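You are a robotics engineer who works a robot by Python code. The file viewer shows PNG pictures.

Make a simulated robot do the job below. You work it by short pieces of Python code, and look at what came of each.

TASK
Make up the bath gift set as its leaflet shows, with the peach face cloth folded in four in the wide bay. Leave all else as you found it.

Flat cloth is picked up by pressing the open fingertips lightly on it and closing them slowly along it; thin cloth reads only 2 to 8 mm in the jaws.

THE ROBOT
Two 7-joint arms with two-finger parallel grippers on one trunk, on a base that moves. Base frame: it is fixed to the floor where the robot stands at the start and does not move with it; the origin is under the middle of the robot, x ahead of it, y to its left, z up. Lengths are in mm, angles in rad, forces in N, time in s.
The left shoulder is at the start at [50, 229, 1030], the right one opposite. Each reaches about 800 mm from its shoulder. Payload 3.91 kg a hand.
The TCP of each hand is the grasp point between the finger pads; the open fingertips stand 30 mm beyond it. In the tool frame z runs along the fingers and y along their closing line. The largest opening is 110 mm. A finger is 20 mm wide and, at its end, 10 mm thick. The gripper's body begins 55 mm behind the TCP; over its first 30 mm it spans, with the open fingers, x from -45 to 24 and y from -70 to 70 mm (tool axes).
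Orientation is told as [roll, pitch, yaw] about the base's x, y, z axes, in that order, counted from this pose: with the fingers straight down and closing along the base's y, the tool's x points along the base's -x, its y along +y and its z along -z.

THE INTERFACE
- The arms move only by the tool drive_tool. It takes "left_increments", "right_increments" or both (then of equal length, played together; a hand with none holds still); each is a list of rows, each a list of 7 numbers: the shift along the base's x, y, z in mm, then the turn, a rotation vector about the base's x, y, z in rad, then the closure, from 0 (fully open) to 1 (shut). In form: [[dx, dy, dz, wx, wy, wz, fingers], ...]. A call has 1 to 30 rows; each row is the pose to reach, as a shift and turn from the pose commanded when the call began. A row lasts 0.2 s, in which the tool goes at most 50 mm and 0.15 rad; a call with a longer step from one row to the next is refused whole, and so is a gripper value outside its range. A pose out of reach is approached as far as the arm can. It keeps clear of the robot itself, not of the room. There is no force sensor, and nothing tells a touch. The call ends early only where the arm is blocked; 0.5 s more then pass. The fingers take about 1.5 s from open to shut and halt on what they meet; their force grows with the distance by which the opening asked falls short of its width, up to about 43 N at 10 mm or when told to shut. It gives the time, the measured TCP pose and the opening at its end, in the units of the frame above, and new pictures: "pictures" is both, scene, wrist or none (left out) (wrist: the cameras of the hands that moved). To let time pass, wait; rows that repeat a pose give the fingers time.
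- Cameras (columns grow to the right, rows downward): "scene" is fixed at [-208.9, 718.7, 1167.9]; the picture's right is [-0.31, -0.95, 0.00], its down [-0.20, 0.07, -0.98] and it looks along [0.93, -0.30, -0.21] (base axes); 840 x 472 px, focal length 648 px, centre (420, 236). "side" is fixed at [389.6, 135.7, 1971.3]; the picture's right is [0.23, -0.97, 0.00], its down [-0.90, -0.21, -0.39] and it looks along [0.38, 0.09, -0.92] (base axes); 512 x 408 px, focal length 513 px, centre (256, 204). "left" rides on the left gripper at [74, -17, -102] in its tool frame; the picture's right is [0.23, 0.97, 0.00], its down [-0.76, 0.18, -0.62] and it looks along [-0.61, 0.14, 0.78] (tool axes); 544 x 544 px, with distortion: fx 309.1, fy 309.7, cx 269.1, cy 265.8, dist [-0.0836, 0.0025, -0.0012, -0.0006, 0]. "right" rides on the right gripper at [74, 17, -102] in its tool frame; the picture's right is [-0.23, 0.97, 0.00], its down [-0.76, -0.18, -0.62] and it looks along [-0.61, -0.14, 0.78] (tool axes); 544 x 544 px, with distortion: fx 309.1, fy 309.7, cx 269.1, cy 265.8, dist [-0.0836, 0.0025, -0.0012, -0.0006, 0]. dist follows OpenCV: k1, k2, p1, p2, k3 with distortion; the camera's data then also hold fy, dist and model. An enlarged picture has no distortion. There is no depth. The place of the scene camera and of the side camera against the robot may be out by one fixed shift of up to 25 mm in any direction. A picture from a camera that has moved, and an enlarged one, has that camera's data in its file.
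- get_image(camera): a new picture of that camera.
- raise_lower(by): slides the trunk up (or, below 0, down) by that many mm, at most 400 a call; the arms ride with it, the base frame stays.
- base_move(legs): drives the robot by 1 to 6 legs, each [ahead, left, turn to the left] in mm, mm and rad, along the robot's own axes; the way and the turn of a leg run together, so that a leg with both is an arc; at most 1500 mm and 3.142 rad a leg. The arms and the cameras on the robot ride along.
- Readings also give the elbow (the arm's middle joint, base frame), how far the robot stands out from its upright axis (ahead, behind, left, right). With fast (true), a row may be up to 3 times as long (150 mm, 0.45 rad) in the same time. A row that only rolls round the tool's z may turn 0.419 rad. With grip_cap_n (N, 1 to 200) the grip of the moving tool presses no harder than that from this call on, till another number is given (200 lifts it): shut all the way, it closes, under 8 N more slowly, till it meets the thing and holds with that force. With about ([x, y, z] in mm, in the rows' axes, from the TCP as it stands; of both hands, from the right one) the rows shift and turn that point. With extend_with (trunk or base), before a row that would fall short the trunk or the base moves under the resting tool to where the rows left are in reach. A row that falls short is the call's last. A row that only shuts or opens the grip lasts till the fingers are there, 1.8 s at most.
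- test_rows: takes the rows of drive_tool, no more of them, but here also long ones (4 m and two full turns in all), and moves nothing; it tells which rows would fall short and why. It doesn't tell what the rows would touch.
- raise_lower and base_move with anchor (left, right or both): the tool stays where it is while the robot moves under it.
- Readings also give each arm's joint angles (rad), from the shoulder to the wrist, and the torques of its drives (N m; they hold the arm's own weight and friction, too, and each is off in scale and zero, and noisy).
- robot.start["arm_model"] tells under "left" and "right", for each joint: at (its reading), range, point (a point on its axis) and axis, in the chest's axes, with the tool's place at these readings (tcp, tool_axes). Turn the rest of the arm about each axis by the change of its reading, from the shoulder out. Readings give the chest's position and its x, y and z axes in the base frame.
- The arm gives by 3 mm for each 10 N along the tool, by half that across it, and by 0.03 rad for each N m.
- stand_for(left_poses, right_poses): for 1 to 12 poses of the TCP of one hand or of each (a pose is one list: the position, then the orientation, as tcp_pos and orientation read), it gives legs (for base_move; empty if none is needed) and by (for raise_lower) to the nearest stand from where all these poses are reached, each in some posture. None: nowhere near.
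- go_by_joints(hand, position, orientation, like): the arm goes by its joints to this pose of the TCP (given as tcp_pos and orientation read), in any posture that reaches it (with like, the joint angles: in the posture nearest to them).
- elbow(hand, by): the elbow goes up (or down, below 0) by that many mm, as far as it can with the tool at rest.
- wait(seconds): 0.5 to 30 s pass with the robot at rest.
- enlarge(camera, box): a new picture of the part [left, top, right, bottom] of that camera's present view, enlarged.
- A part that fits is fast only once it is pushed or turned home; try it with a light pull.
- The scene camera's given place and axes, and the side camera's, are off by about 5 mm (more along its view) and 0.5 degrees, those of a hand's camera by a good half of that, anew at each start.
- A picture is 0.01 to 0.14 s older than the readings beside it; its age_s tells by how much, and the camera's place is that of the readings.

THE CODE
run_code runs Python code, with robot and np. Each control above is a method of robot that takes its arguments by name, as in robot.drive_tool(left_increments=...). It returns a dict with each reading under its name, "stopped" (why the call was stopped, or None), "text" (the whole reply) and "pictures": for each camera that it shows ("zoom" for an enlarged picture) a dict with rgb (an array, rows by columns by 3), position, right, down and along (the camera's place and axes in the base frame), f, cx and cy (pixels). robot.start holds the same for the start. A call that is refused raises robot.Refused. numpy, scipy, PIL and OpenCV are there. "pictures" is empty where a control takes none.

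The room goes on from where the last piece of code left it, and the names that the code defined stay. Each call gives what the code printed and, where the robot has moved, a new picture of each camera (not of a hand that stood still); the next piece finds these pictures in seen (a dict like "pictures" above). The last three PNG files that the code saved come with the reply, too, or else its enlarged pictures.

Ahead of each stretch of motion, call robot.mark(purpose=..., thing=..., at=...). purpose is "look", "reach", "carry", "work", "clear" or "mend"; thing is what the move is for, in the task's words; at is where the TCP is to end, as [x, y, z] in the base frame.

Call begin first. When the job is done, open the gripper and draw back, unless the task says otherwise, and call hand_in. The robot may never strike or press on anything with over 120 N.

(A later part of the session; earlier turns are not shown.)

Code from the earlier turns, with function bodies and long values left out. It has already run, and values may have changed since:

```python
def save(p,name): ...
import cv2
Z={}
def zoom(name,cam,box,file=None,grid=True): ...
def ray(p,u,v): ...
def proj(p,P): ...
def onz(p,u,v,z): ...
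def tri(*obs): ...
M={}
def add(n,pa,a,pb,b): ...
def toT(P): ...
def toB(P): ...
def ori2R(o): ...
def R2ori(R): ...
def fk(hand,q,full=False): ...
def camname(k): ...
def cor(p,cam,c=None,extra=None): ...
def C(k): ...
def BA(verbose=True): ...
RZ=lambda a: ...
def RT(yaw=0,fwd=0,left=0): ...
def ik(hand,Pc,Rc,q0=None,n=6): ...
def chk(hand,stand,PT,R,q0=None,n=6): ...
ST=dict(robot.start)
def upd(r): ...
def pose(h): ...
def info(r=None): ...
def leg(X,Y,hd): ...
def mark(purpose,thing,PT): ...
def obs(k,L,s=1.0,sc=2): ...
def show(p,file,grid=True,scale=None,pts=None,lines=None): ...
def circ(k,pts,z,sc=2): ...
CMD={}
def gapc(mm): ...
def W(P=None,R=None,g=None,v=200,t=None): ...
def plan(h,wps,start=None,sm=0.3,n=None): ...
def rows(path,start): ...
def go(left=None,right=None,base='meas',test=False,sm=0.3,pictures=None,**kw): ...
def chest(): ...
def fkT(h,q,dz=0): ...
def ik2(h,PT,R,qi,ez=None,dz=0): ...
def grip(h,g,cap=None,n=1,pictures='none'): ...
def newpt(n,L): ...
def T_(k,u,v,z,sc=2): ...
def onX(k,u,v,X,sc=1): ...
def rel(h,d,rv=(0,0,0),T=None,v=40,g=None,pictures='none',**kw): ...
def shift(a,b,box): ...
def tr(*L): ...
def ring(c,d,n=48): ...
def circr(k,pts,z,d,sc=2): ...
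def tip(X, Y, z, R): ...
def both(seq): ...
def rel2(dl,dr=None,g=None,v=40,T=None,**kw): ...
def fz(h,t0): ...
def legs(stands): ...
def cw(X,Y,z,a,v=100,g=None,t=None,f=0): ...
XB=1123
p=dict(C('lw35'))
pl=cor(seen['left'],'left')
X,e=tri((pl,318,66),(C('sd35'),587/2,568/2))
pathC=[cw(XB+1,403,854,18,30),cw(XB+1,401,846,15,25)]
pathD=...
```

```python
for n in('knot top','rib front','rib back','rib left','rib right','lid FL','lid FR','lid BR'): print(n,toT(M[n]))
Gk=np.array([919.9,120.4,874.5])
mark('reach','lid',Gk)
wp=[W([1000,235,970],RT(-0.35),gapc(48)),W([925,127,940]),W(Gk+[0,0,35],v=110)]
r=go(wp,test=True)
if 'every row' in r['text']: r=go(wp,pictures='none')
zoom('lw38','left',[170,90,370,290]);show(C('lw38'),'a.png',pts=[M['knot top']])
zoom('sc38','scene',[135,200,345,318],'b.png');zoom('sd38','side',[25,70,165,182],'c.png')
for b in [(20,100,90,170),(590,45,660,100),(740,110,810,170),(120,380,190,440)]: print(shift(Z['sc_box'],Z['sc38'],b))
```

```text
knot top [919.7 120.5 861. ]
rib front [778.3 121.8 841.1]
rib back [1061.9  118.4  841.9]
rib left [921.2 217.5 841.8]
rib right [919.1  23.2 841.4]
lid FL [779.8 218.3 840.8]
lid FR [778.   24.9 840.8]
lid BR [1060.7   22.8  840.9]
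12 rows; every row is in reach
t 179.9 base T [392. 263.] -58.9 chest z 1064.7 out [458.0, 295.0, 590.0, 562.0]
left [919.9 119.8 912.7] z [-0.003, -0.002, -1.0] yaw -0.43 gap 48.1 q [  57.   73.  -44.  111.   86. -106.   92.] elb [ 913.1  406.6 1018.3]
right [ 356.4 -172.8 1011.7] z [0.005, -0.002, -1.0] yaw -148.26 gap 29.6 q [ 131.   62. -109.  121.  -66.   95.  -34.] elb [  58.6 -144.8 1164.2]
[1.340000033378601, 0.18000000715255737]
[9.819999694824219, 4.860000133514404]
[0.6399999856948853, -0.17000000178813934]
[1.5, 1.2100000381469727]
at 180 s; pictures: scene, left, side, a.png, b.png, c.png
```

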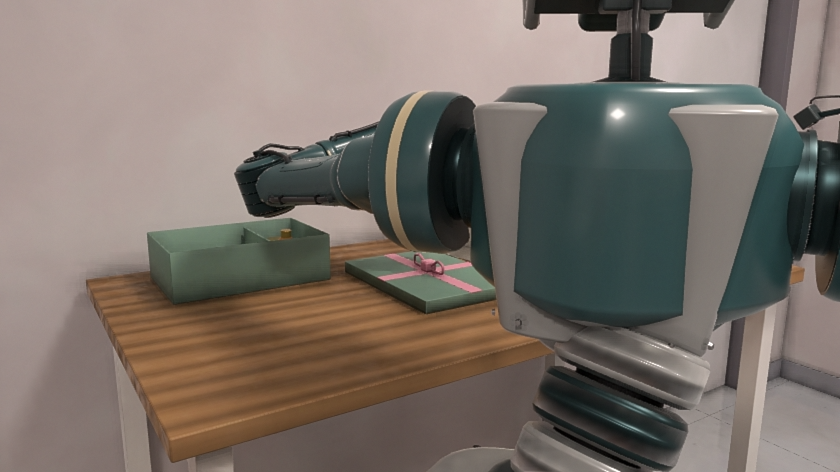

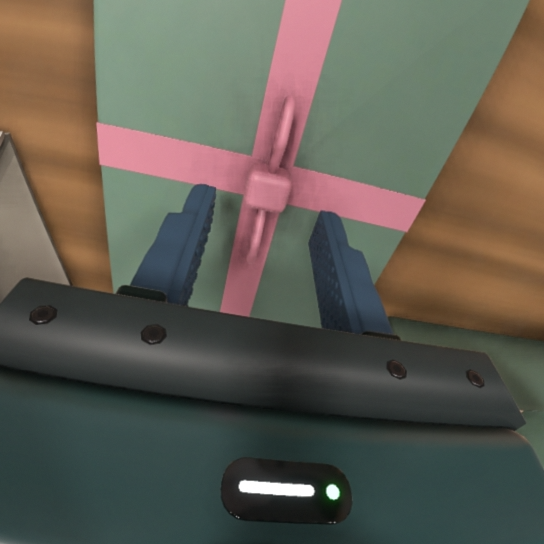

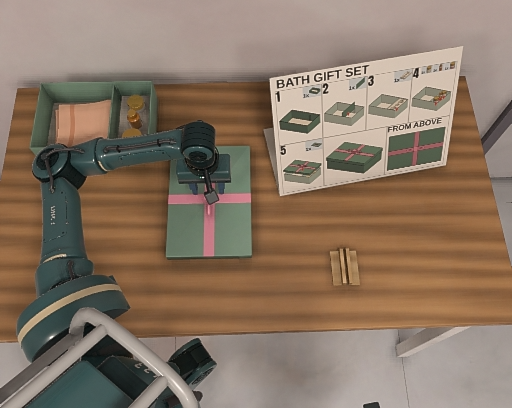

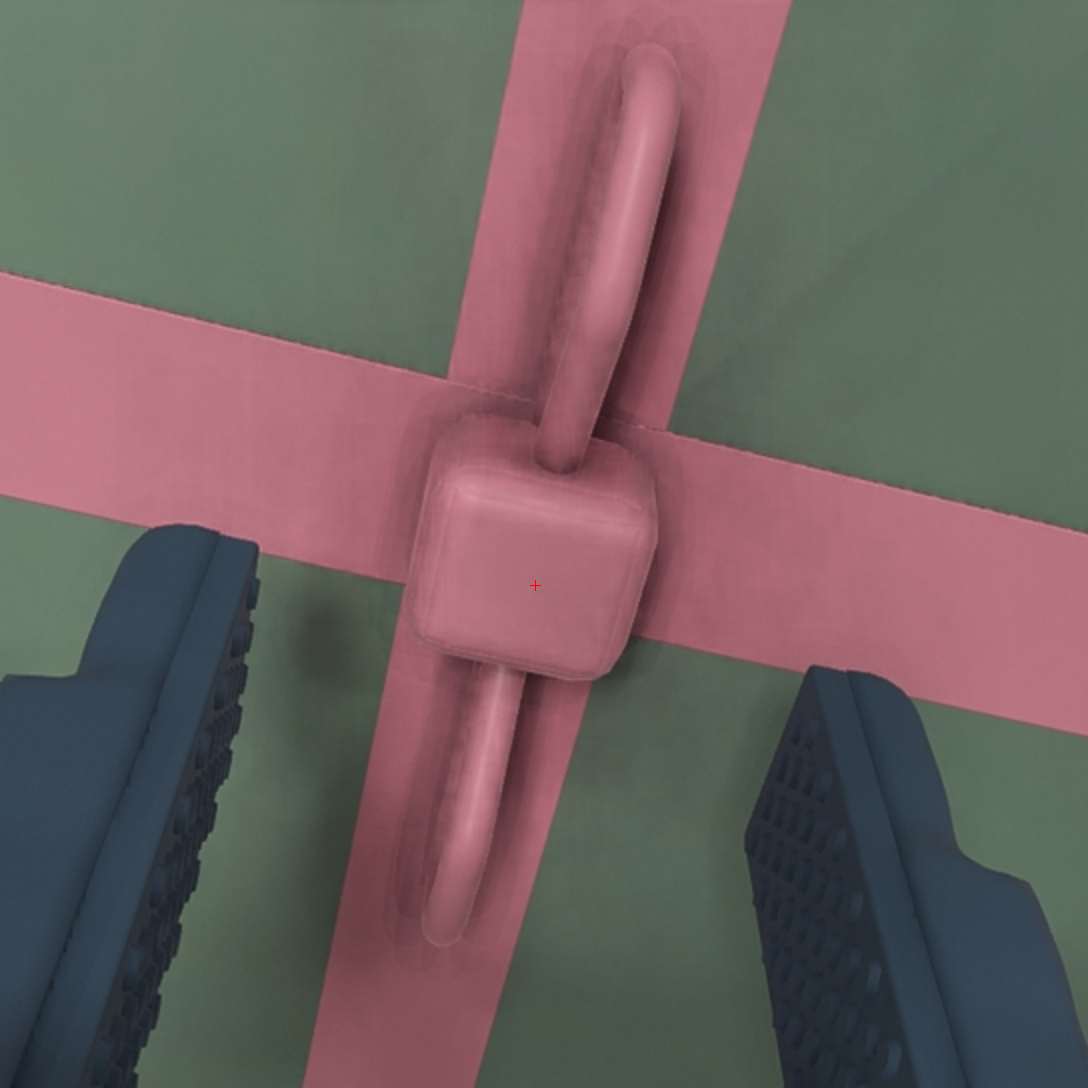

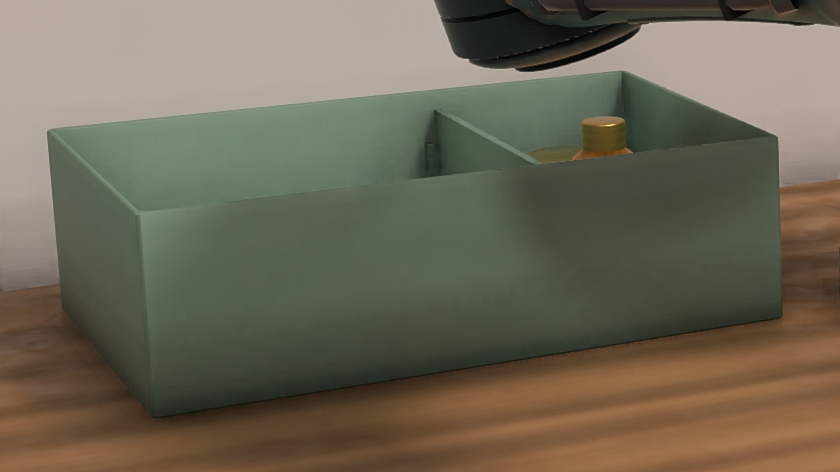

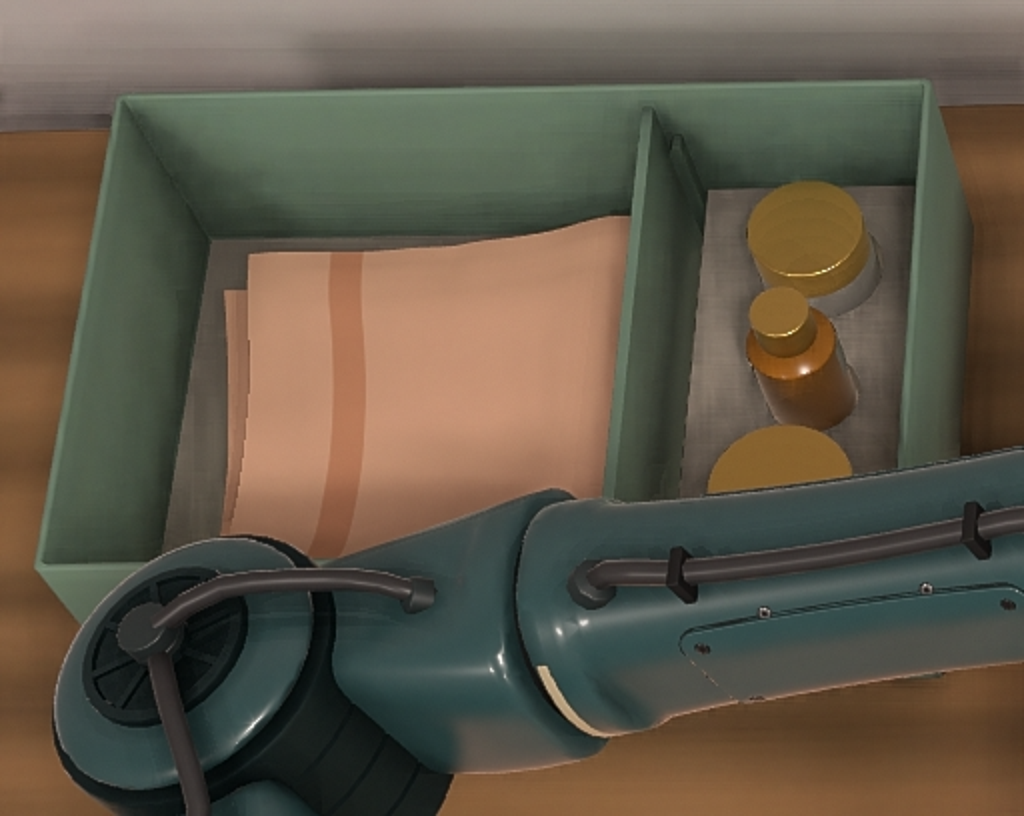

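```python
cc=np.mean([T_('lw38',*q,841.7) for q in[(448,378),(668,432),(405,583),(636,636)]],0);print(cc)
a,b=T_('lw38',657,0,841.7),T_('lw38',390,1088,841.7);ly=np.degrees(np.arctan2(*(b-a)[[1,0]]));print(ly)
P,R=pose('left')
mark('reach','lid',[cc[0],cc[1],874.3])
r=rel('left',np.array([cc[0],cc[1],874.3])-P,(0.1,-0.15,0),v=70,g=gapc(38))
grip('left',1.0,cap=45)
P0,Rg=pose('left');print(P0)
Pc,Rc=CMD['left']
def Rl(a): return RZ(np.radians(a))@Rc
aT=-90-0.47-ly
carry=[W([Pc[0],Pc[1],950],v=100),W([Pc[0]+8,Pc[1]+25,975],Rl(-4),v=120),W([1030,310,976],Rl(aT+6),v=150),W([1115,388,974],Rl(aT),v=130),W([1125.0,396.3,966],v=60)]
r=go(carry,base='cmd',test=True)
zoom('lw39','left',[60,60,500,500],'a.png')
```

```text
[920.  121.  841.7]
-0.40467675718400686
t 181.5 base T [392. 263.] -58.9 chest z 1064.7 out [456.0, 295.0, 591.0, 562.0]
left [921.6 121.4 872.8] z [0.001, -0.004, -1.0] yaw -0.38 gap 37.7 q [  52.   74.  -46.  111.   83. -100.   91.] elb [ 908.6  420.6 1011.6]
right [ 356.3 -172.8 1011.6] z [0.005, -0.002, -1.0] yaw -148.37 gap 29.6 q [ 131.   63. -109.  121.  -66.   95.  -34.] elb [  58.6 -144.8 1164.2]
left gap 23.0 None
[921.6 121.5 872.7]
23 rows; every row is in reach
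at 182 s; pictures: scene, left, side, a.png
```

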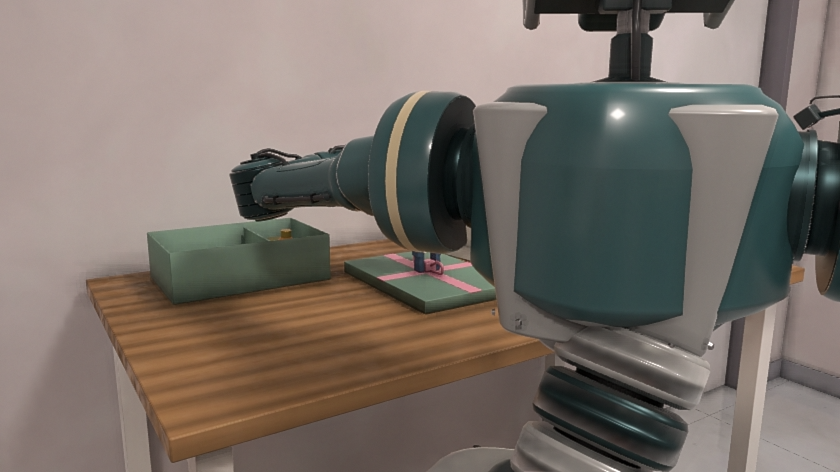

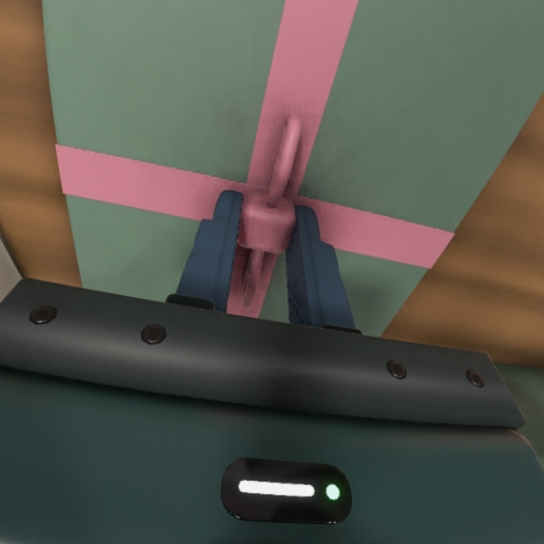

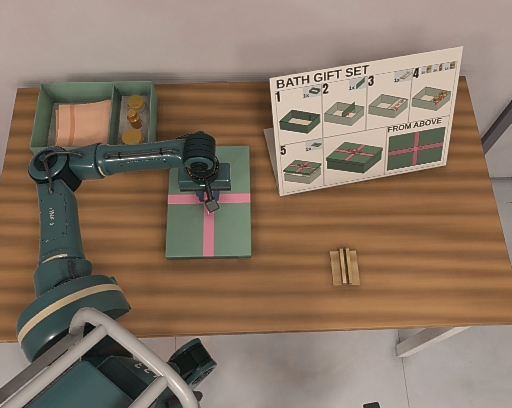

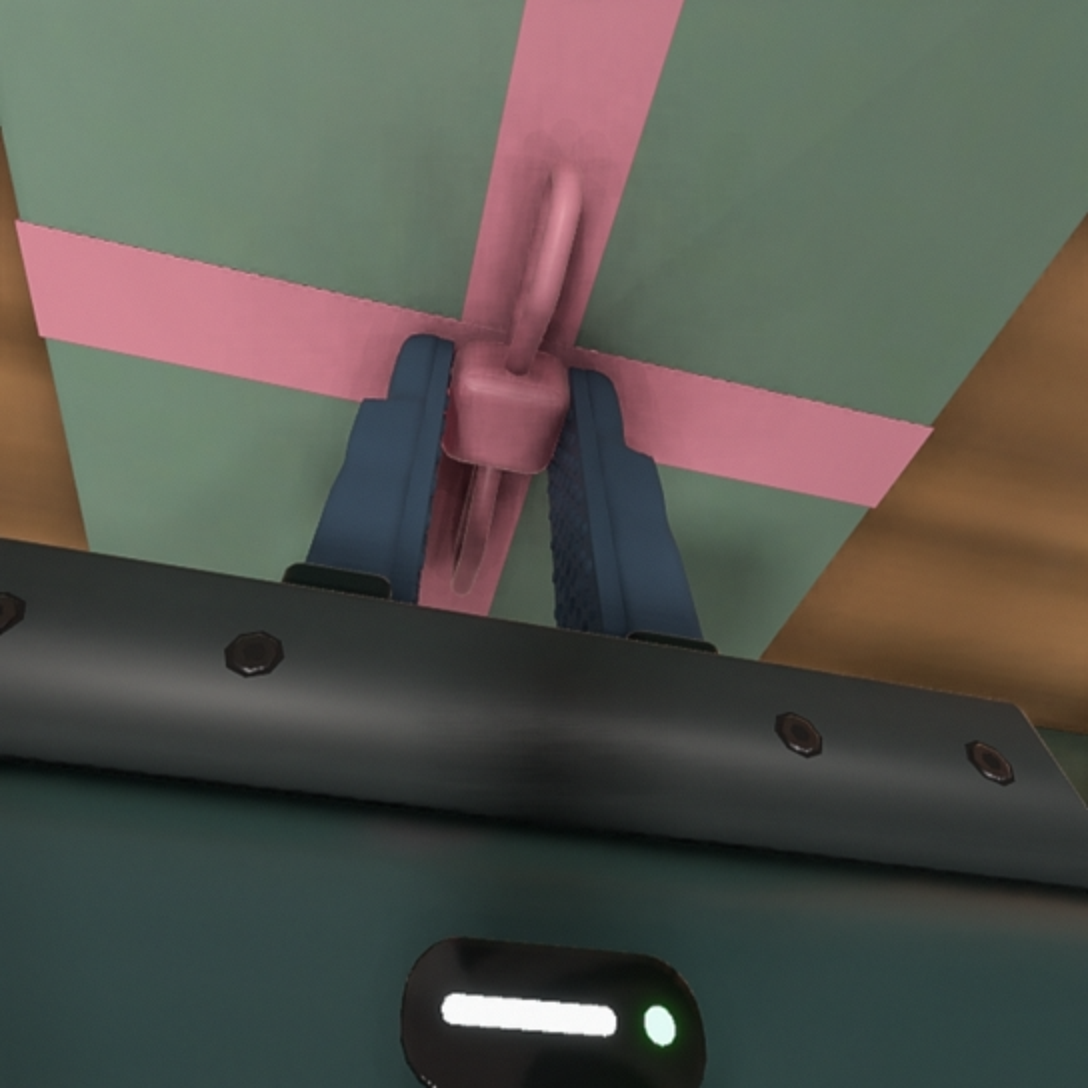

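```python
mark('carry','lid',[1125,396,940])
r=go(carry,base='cmd',pictures='none')
zoom('sc40','scene',[135,185,345,303],'b.png');zoom('sd40','side',[20,65,170,185],'c.png');zoom('lw40','left',[60,60,500,500],'a.png')
```

```text
t 186.9 base T [392. 263.] -58.9 chest z 1066.4 out [413.0, 295.0, 757.0, 562.0]
left [1126.3  395.8  967.3] z [-0.003, -0.002, -1.0] yaw -90.33 gap 22.9 q [  56.  101.  -48.   70.   93. -100.  -61.] elb [ 860.   524.1 1104. ]
right [ 356.4 -172.8 1011.6] z [0.005, -0.002, -1.0] yaw -148.37 gap 29.6 q [ 130.   63. -109.  121.  -66.   95.  -34.] elb [  58.5 -140.8 1163.9]
at 187 s; pictures: scene, left, side, b.png, c.png, a.png
```

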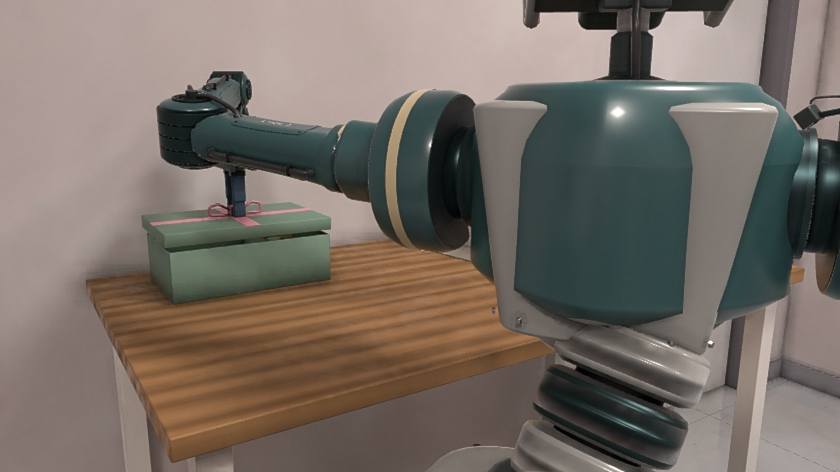

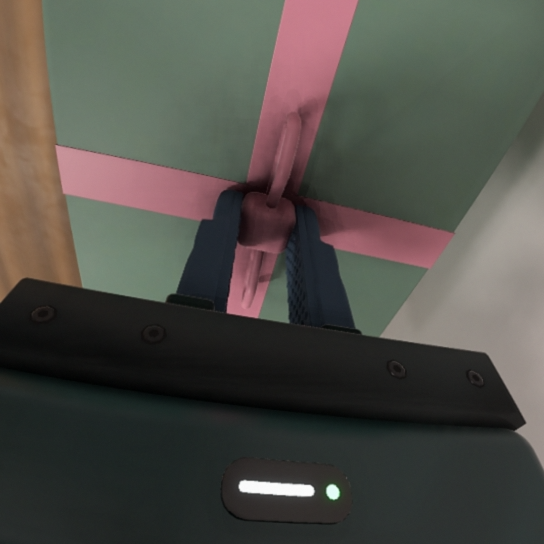

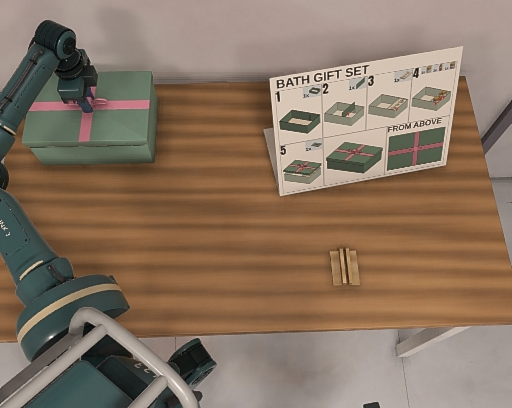

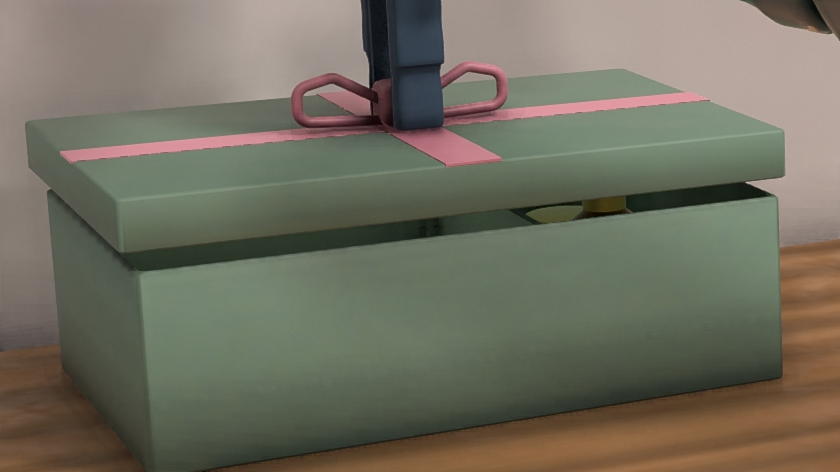

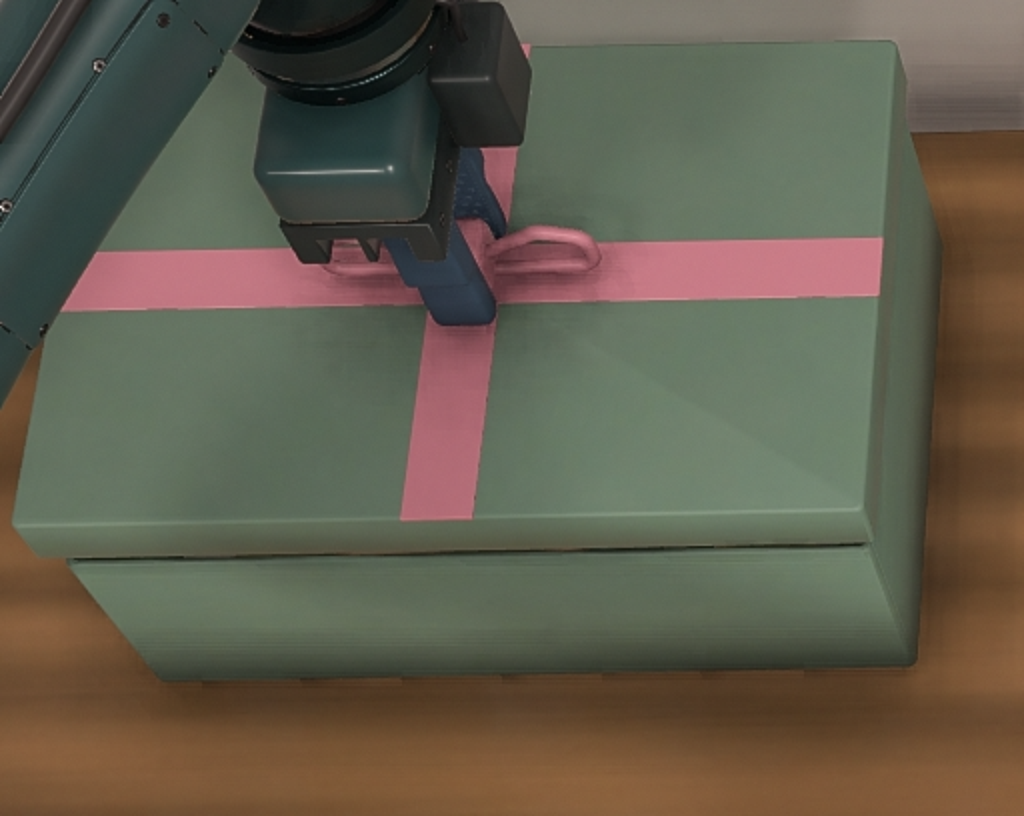

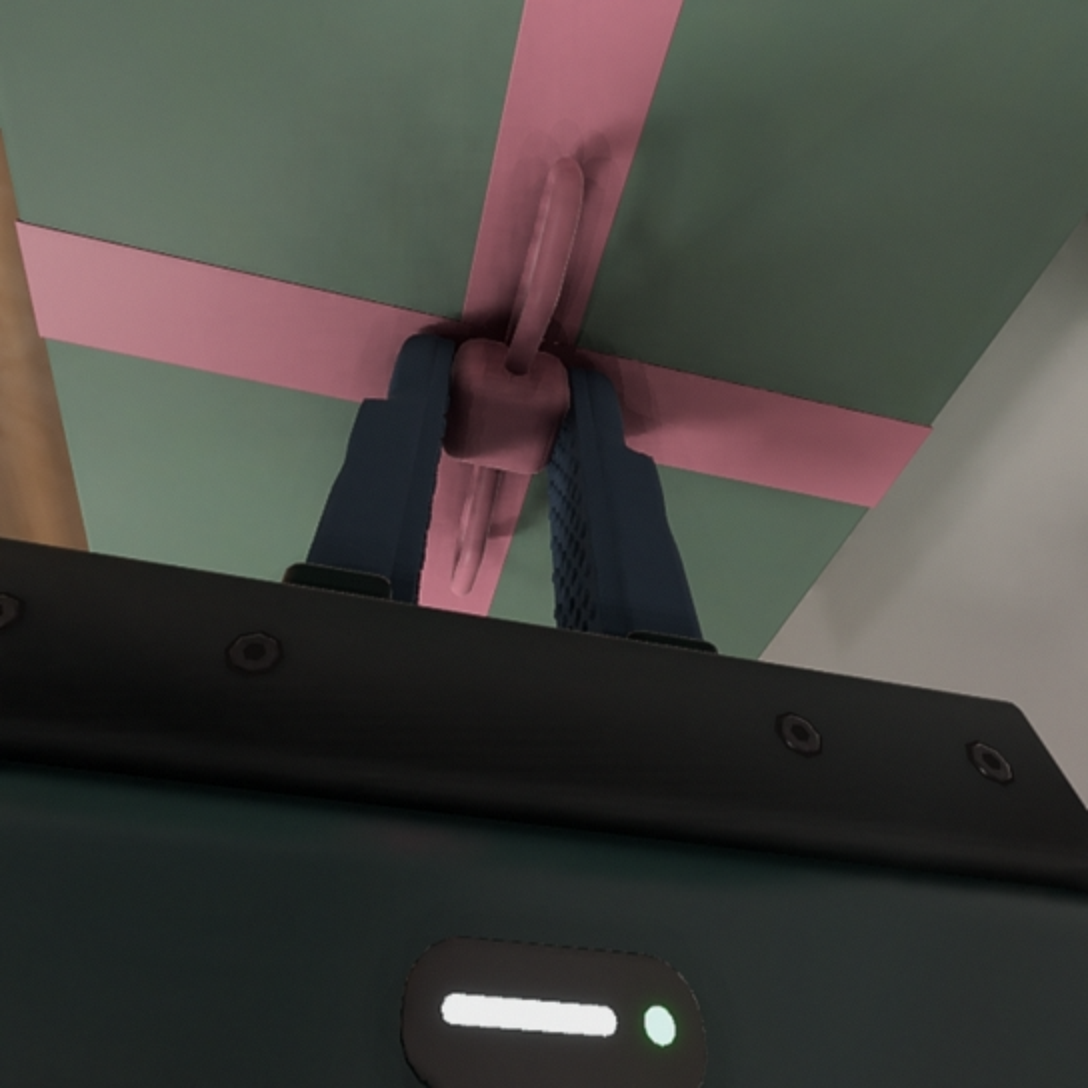

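```python
f1=tr(('sc40',447,166,1),('sd40',401,520,2));f2=tr(('sc40',501,160,1),('sd40',472,519,2))
r1=tr(('sc40',692,92,1),('sd40',883,238,2));r2=tr(('sc40',711,100,1),('sd40',879,296,2))
print(f1,f2,r1,r2)
zl=(f1[0][2]+f2[0][2]+r1[0][2]+r2[0][2])/4
print('back',T_('sd40',531,45,zl),'left (long ribbon line)',T_('sd40',62,312,zl),T_('sd40',97,252,zl))
def edge(k,p0,p1,n=25,w=5,sc=1):
    im=cv2.GaussianBlur(Z[k]['rgb'].astype(np.float32),(0,0),0.6); p0=np.array(p0)/sc;p1=np.array(p1)/sc
    d=(p1-p0)/np.linalg.norm(p1-p0);nr=np.array([-d[1],d[0]]);out=[]
    from scipy.ndimage import map_coordinates as mc
    s=np.arange(-w,w+.01,.1)
    for t in np.linspace(0,1,n):
        c=p0+t*(p1-p0); prof=0
        for a in(-1.5,0,1.5):
            q=c+a*d+np.outer(s,nr)-.5
            prof=prof+np.array([mc(im[...,j],[q[:,1],q[:,0]],order=1) for j in range(3)])
        g=np.linalg.norm(np.diff(prof,axis=1),axis=0);g=np.maximum(g-.5*g.max(),0)
        out.append(c+nr*((s[:-1]+.05)@g/g.sum()))
    return np.array(out)
def lineT(k,pts,z):
    P=np.array([toT(onz(C(k),u,v,z)) for u,v in pts]); 
    if np.ptp(P[:,0])>np.ptp(P[:,1]): a=np.polyfit(P[:,0],P[:,1],1); return 'Y at X=1125: %.2f yaw %.2f'%(np.polyval(a,1125),np.degrees(a[0]))
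    a=np.polyfit(P[:,1],P[:,0],1); return 'X at Y=397: %.2f yaw %.2f'%(np.polyval(a,397),-np.degrees(a[0]))
print('box back top',lineT('sd38',edge('sd38',(140,93),(900,80),sc=2,w=2.5),903.6))
print('box left top',lineT('sd38',edge('sd38',(114,115),(38,540),sc=2,w=2.5),903.4))
print('box right bottom',lineT('sd40',edge('sd40',(941,270),(918,640),sc=2,w=3),820.8))
print('box front bottom',lineT('sd40',edge('sd40',(180,682),(900,666),sc=2,w=3),820.8))
print('lid back top',lineT('sd40',edge('sd40',(545,45),(880,41),sc=2,w=2.5),zl-1))
print('lid left top',lineT('sd40',edge('sd40',(42,360),(14,510),sc=2,w=2.5),zl-1.2))
print('lid front bottom',lineT('sd40',edge('sd40',(90,557),(850,544),sc=2,w=1.5),zl-21))
def vert(k,p0,p1,X):
    P=np.array([onX(k,u,v,X) for u,v in edge(k,p0,p1,n=8,w=4)]);return P[:,1].mean().round(2)
print('scene: box BL',vert('sc40',(48.5,205),(60,350),1217),'lid BL',vert('sc40',(26,130),(28,160),1221),'box FR',vert('sc40',(778.5,205),(782,350),1032),'lid FR',vert('sc40',(785,138),(785.5,172),1028))
```

```text
(array([1029.1,  410.3,  935.1]), [0.3, 0.3]) (array([1029.1,  387. ,  935. ]), [0.0, 0.0]) (array([1136.5,  255. ,  935.8]), [0.3, 0.3]) (array([1113. ,  255.4,  935.4]), [0.2, 0.2])
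back [1223.1  384.8  935.3] left (long ribbon line) [1115.2  535.5  935.3] [1139.5  526.9  935.3]
box back top X at Y=397: 1216.71 yaw -0.37
box left top Y at X=1125: 534.57 yaw -0.58
box right bottom Y at X=1125: 258.63 yaw -0.53
box front bottom X at Y=397: 1031.18 yaw -0.48
lid back top X at Y=397: 1223.55 yaw -0.51
lid left top Y at X=1125: 540.17 yaw -0.53
lid front bottom X at Y=397: 1028.91 yaw -0.56
scene: box BL 533.44 lid BL 539.39 box FR 259.66 lid FR 257.47
at 187 s; pictures: none, as the robot has not moved
```

```python
r=rel('left',[-2.2,-1.2,-7],T=0.5,v=20)
def onz_pts(k,P): return proj(C(k),toB(P))
def lidpose(k,zt):
    out=[]
    for nm,A,B,z in [('back',[1221.3,380,zt-1],[1220.3,262,zt-1],zt-1),('left',[1085,539.3,zt-1.2],[1035,539.8,zt-1.2],zt-1.2)]:
        out.append(nm+' '+lineT(k,edge(k,onz_pts(k,A),onz_pts(k,B),w=4),z))
    return out
zoom('sc41','scene',[135,185,345,303],'b.png');zoom('sd41','side',[20,65,170,185],'c.png')
s1=shift(Z['sc40'],Z['sc41'],(425,140,520,180));s2=shift(Z['sd40'],Z['sd41'],(185,235,255,268));print(s1,s2)
a=tr(('sc40',474,163,1),('sd40',436.5,519.5,2));b=tr(('sc41',474+s1[0],163+s1[1],1),('sd41',436.5+2*s2[0],519.5+2*s2[1],2));print(a,b,b[0]-a[0])
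print(lidpose('sd41',b[0][2]+.25))
```

```text
t 188.0 base T [392. 263.] -58.9 chest z 1066.4 out [413.0, 295.0, 755.0, 562.0]
left [1123.6  394.8  959.8] z [-0.003, -0.001, -1.0] yaw -90.33 gap 22.9 q [ 56. 102. -50.  71.  94. -99. -60.] elb [ 858.2  529.  1103.9]
right [ 356.5 -172.7 1011.6] z [0.005, -0.002, -1.0] yaw -148.26 gap 29.6 q [ 130.   63. -109.  121.  -66.   95.  -34.] elb [  60.5 -140.1 1164.3]
None [4.769999980926514, 7.539999961853027]
Traceback (most recent call last):
  File "code83", line 11, in <module>
    a=tr(('sc40',474,163,1),('sd40',436.5,519.5,2));b=tr(('sc41',474+s1[0],163+s1[1],1),('sd41',436.5+2*s2[0],519.5+2*s2[1],2));print(a,b,b[0]-a[0])
                                                                     ~~^^^
TypeError: 'NoneType' object is not subscriptable
at 188 s; pictures: scene, left, side, b.png, c.png
```

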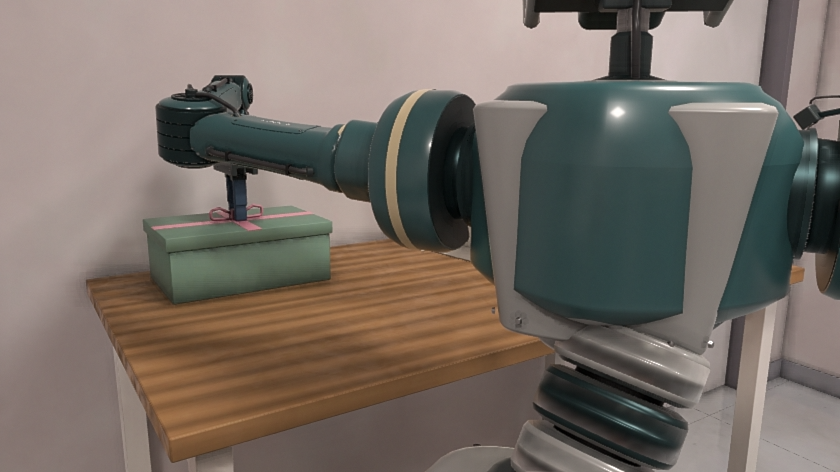

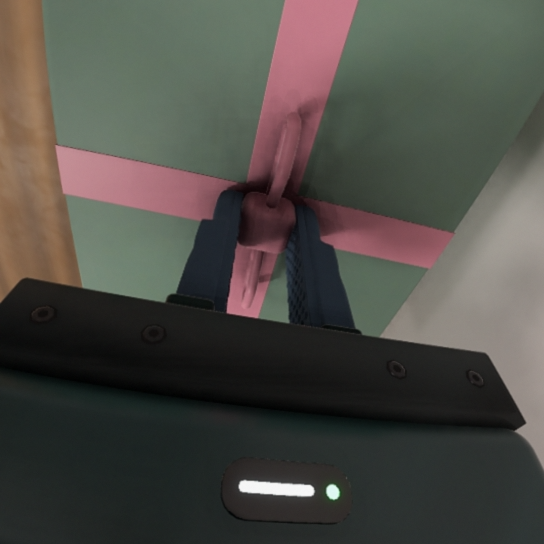

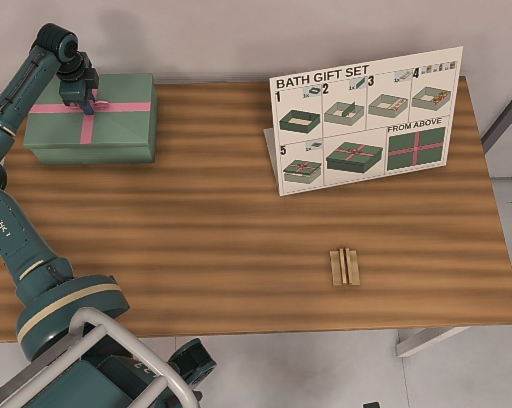

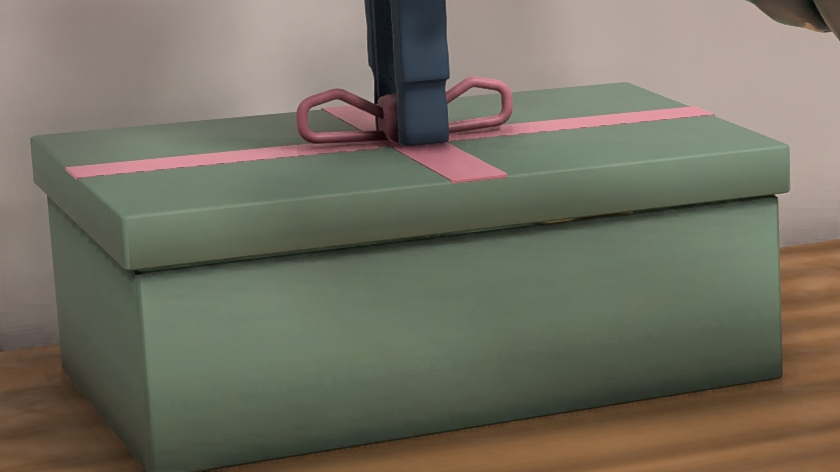

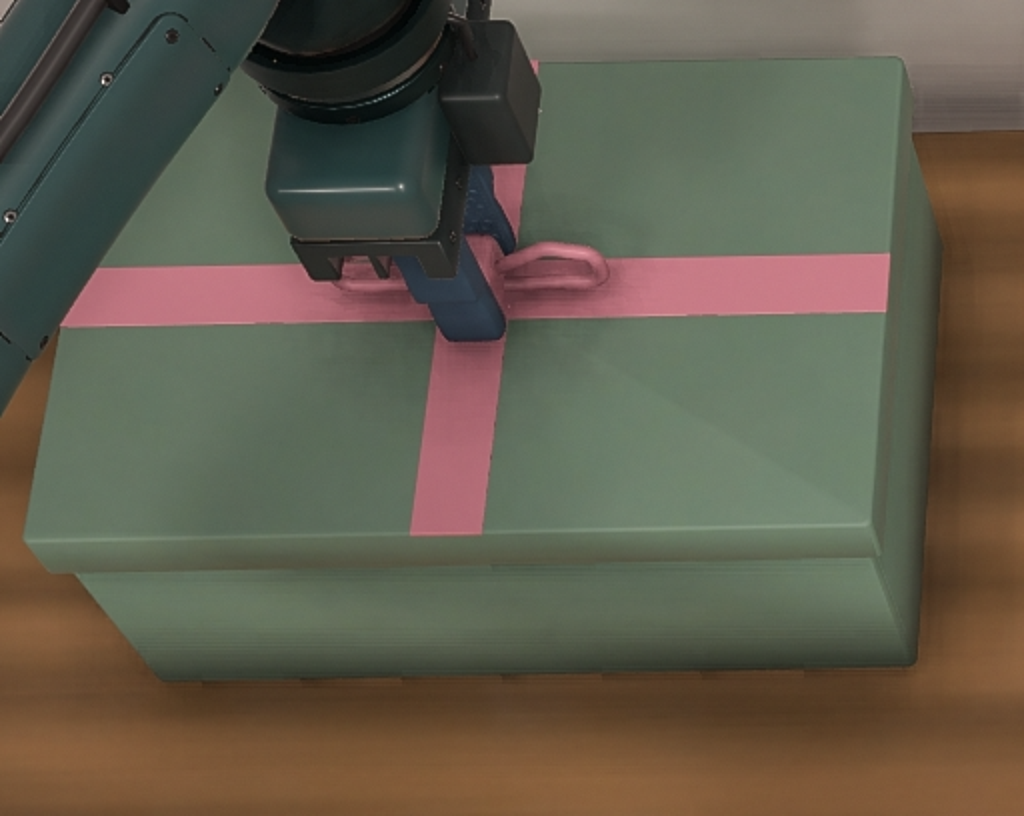

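```python
a=tr(('sc40',474,163,1),('sd40',436.5,519.5,2));b=tr(('sc41',480.5,179,1),('sd41',446,534.6,2));print(a,b,b[0]-a[0])
print(lidpose('sd41',b[0][2]+.25))
print('box BL',vert('sc41',(48.5,215),(60,350),1216.7),'lid BL',vert('sc41',(31,146),(33,176),1221.2),'box FR',vert('sc41',(778.5,210),(782,350),1031.2),'lid FR',vert('sc41',(789,152),(790,186),1026.7))
```

```text
(array([1029.1,  398.7,  935.1]), [0.1, 0.1]) (array([1027. ,  397.2,  928.5]), [0.3, 0.3]) [-2.2 -1.5 -6.5]
['back X at Y=397: 1221.54 yaw -0.70', 'left Y at X=1125: 538.80 yaw -0.49']
box BL 533.5 lid BL 537.75 box FR 260.05 lid FR 255.81
at 188 s; pictures: none, as the robot has not moved
```

```python
t0=np.array(ST['left_joint torques'])
r=rel('left',[0,0.1,-11],v=20);F=fz('left',t0);print(F)
if abs(F[2])<5:
    mark('work','lid',[1124,395,938])
    r=rel('left',[0,0,-14.5],v=18);print(fz('left',t0),CMD['left'][0])
zoom('sc42','scene',[135,185,345,303],'b.png');zoom('sd42','side',[20,65,170,185],'c.png')
```

```text
t 189.2 base T [392. 263.] -58.9 chest z 1066.4 out [413.0, 295.0, 755.0, 562.0]
left [1125.2  394.6  948.8] z [-0.001, -0.001, -1.0] yaw -90.33 gap 22.9 q [ 56. 103. -52.  72.  95. -96. -60.] elb [ 858.5  528.6 1105.4]
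right [ 356.4 -172.8 1011.6] z [0.005, -0.002, -1.0] yaw -148.37 gap 29.6 q [ 130.   63. -109.  121.  -66.   95.  -34.] elb [  60.5 -140.1 1164.3]
[ 0.5 -0.2  0.2]
t 190.5 base T [392.  263.1] -58.9 chest z 1065.7 out [413.0, 295.0, 755.0, 563.0]
left [1124.3  394.1  940.2] z [0.001, -0.002, -1.0] yaw -90.33 gap 22.9 q [ 56. 103. -54.  72.  96. -94. -60.] elb [ 858.6  529.9 1103.4]
right [ 355.9 -173.  1011.5] z [0.005, -0.002, -1.0] yaw -148.37 gap 29.6 q [ 130.   63. -109.  121.  -66.   95.  -34.] elb [  60.5 -140.1 1164.3]
[ 0.1  0.1 -8.8] [1122.8  395.2  933.5]
at 191 s; pictures: scene, left, side, b.png, c.png
```

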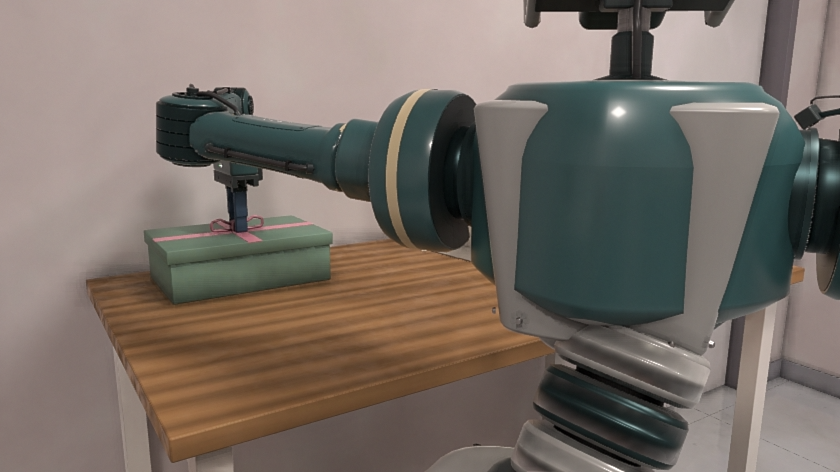

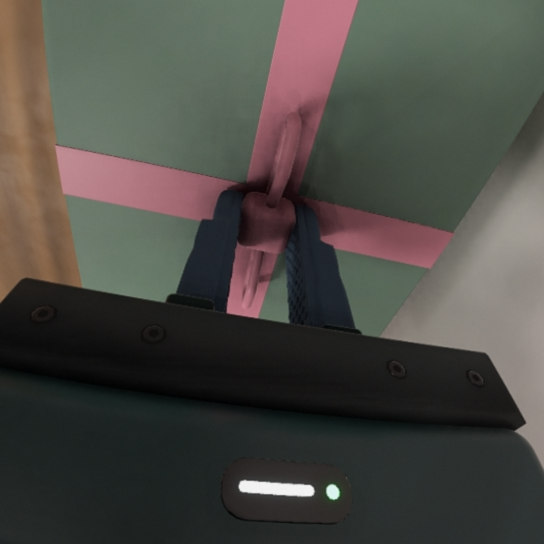

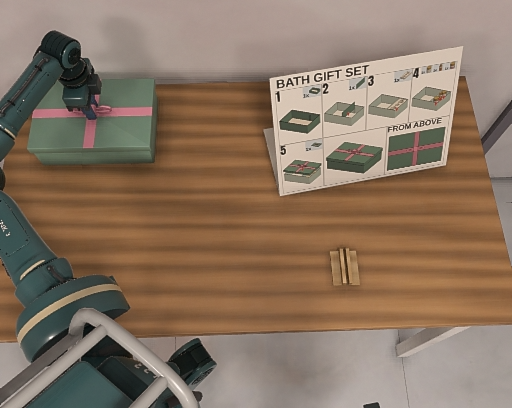

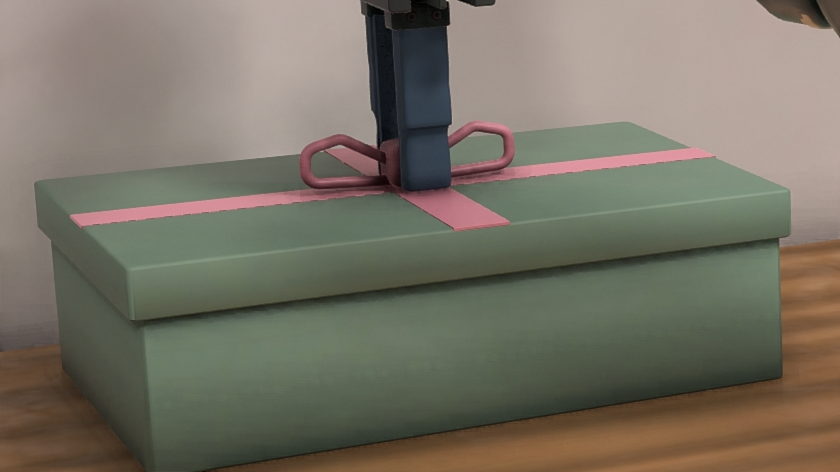

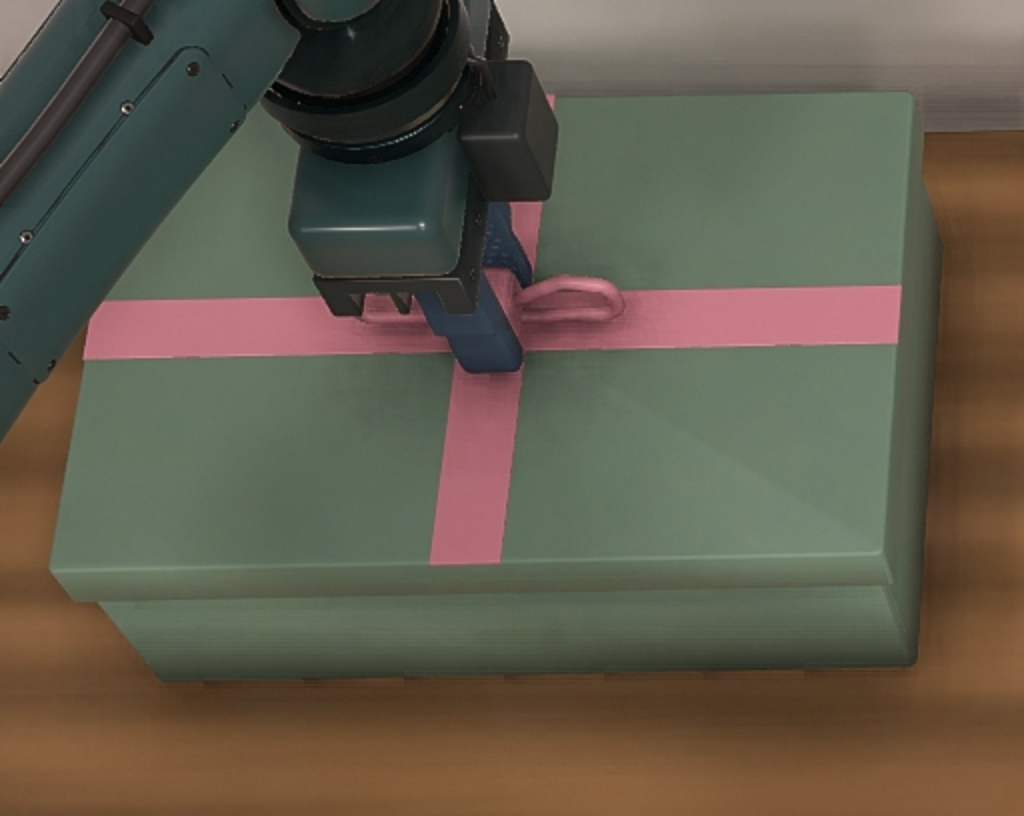

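```python
a=tr(('sc42',482.5,226.5,1),('sd42',465,563.5,2));b=tr(('sc42',706,151.5,1),('sd42',899.5,315,2));c=tr(('sc42',75,219.5,1),('sd42',88,331,2));print(a,b,c)
if max(a[0][2],b[0][2],c[0][2])<909.5:
    mark('clear','lid',[960,330,1030])
    r=rel('left',[0,0,3],g=gapc(50),T=0.4,sm=0.1)
    P,R=CMD['left']
    wp=[W(P+[0,0,55],g=gapc(70),v=110),W([960,330,1030],g=0.0,v=160)]
    Pr,Rr=pose('right')
    r=go(wp,base='cmd',test=True)
    if 'every row' in r['text']: r=go(wp,[W(g=0.0,t=1.5)],base='cmd',pictures='none')
    zoom('sc43','scene',[125,190,355,320],'b.png');zoom('sd43','side',[20,65,170,185],'c.png')
```

```text
(array([1027.6,  397.1,  908.1]), [0.2, 0.2]) (array([1123.3,  254. ,  908.6]), [0.1, 0.1]) (array([1125.2,  538.7,  909. ]), [0.3, 0.3])
t 191.5 base T [391.9 263.1] -58.9 chest z 1065.5 out [413.0, 295.0, 754.0, 562.0]
left [1122.5  393.9  937.7] z [-0.001, -0.002, -1.0] yaw -90.33 gap 49.4 q [ 56. 103. -55.  72.  96. -94. -60.] elb [ 856.3  531.  1104. ]
right [ 355.9 -172.9 1011.5] z [0.005, -0.002, -1.0] yaw -148.37 gap 29.6 q [ 130.   63. -109.  121.  -66.   95.  -34.] elb [  57.8 -140.3 1163.2]
10 rows; every row is in reach
t 194.0 base T [392. 263.] -58.9 chest z 1065.5 out [427.0, 295.0, 584.0, 562.0]
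left [ 960.1  328.1 1031. ] z [0.001, -0.001, -1.0] yaw -90.50 gap 107.8 q [  54.  120.  -39.  111.  113. -100.  -31.] elb [ 796.9  569.9 1158.6]
right [ 356.5 -172.7 1011.7] z [0.004, -0.002, -1.0] yaw -148.37 gap 110.0 q [ 131.   62. -109.  121.  -66.   95.  -34.] elb [  60.7 -139.5 1162.9]
at 194 s; pictures: scene, right, left, side, b.png, c.png
```

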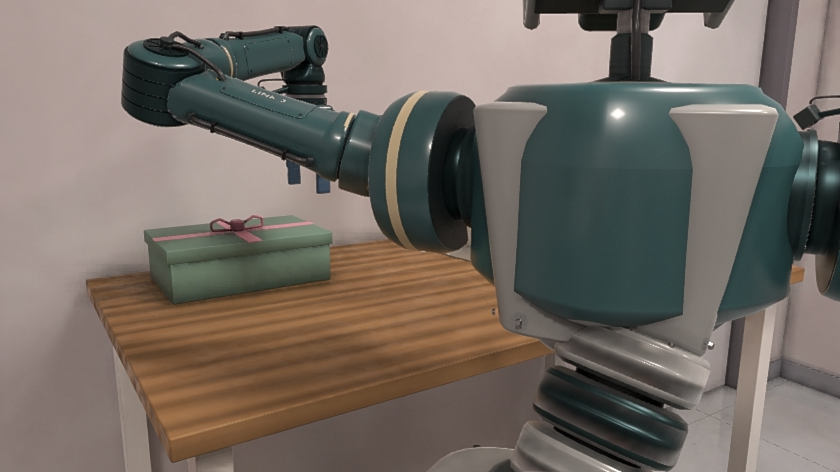

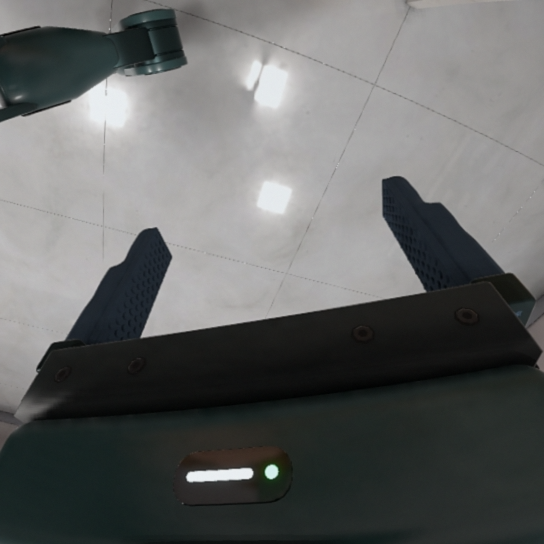

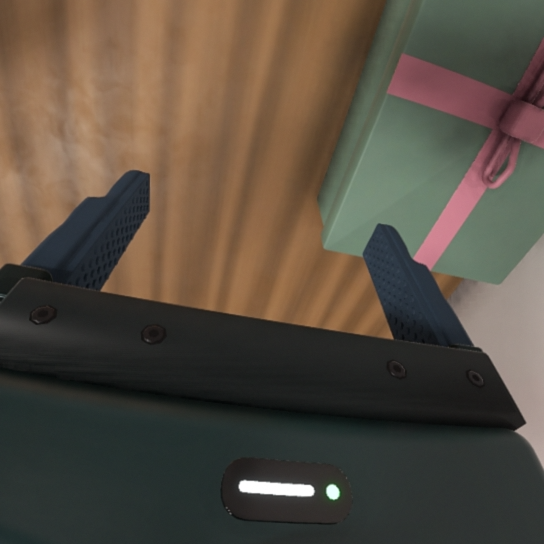

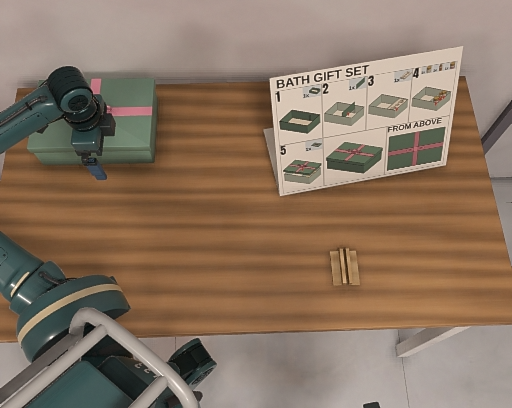

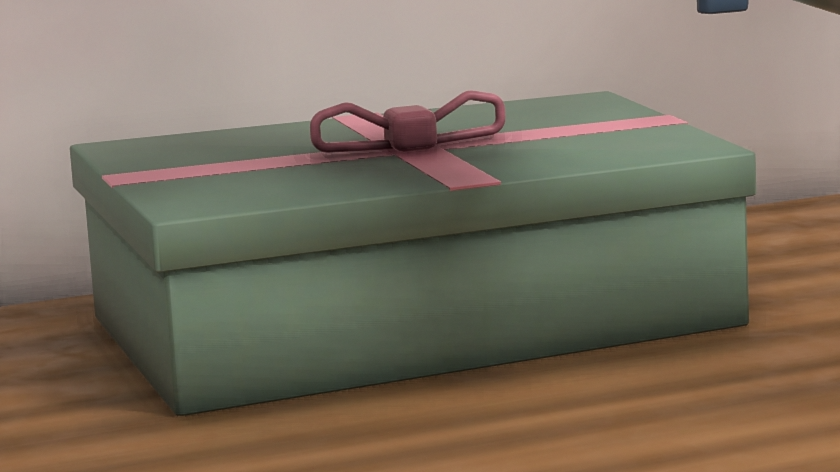

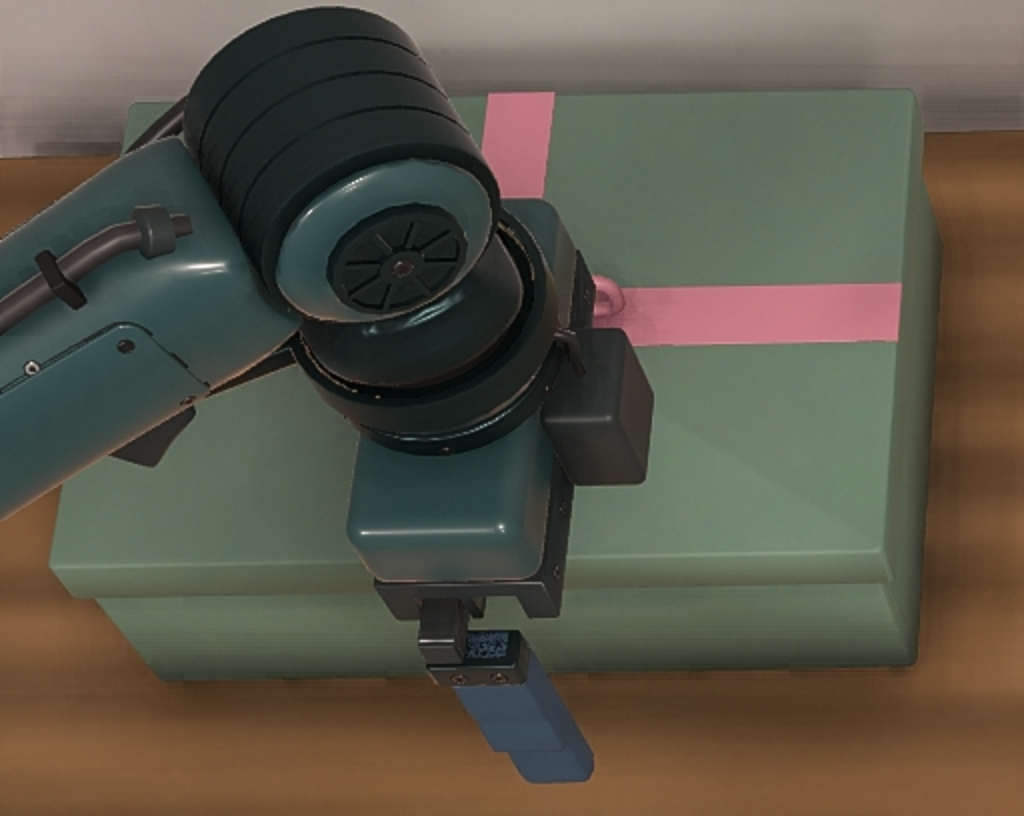

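```python
a=robot.start['pictures']['side'];b=seen['side']
print('leaflet',shift(a,b,(275,50,460,190)),'stand',shift(a,b,(326,255,342,290)))
print(tr(('sc43',475.5,186,1),('sd43',465,561,2)))
zoom('fin','side',[255,40,475,310],'a.png')
```

```text
leaflet [-0.0, -0.019999999552965164] stand [-0.1599999964237213, 0.9100000262260437]
(array([1028.4,  397.2,  908.5]), [0.0, 0.0])
at 194 s; pictures: a.png
```

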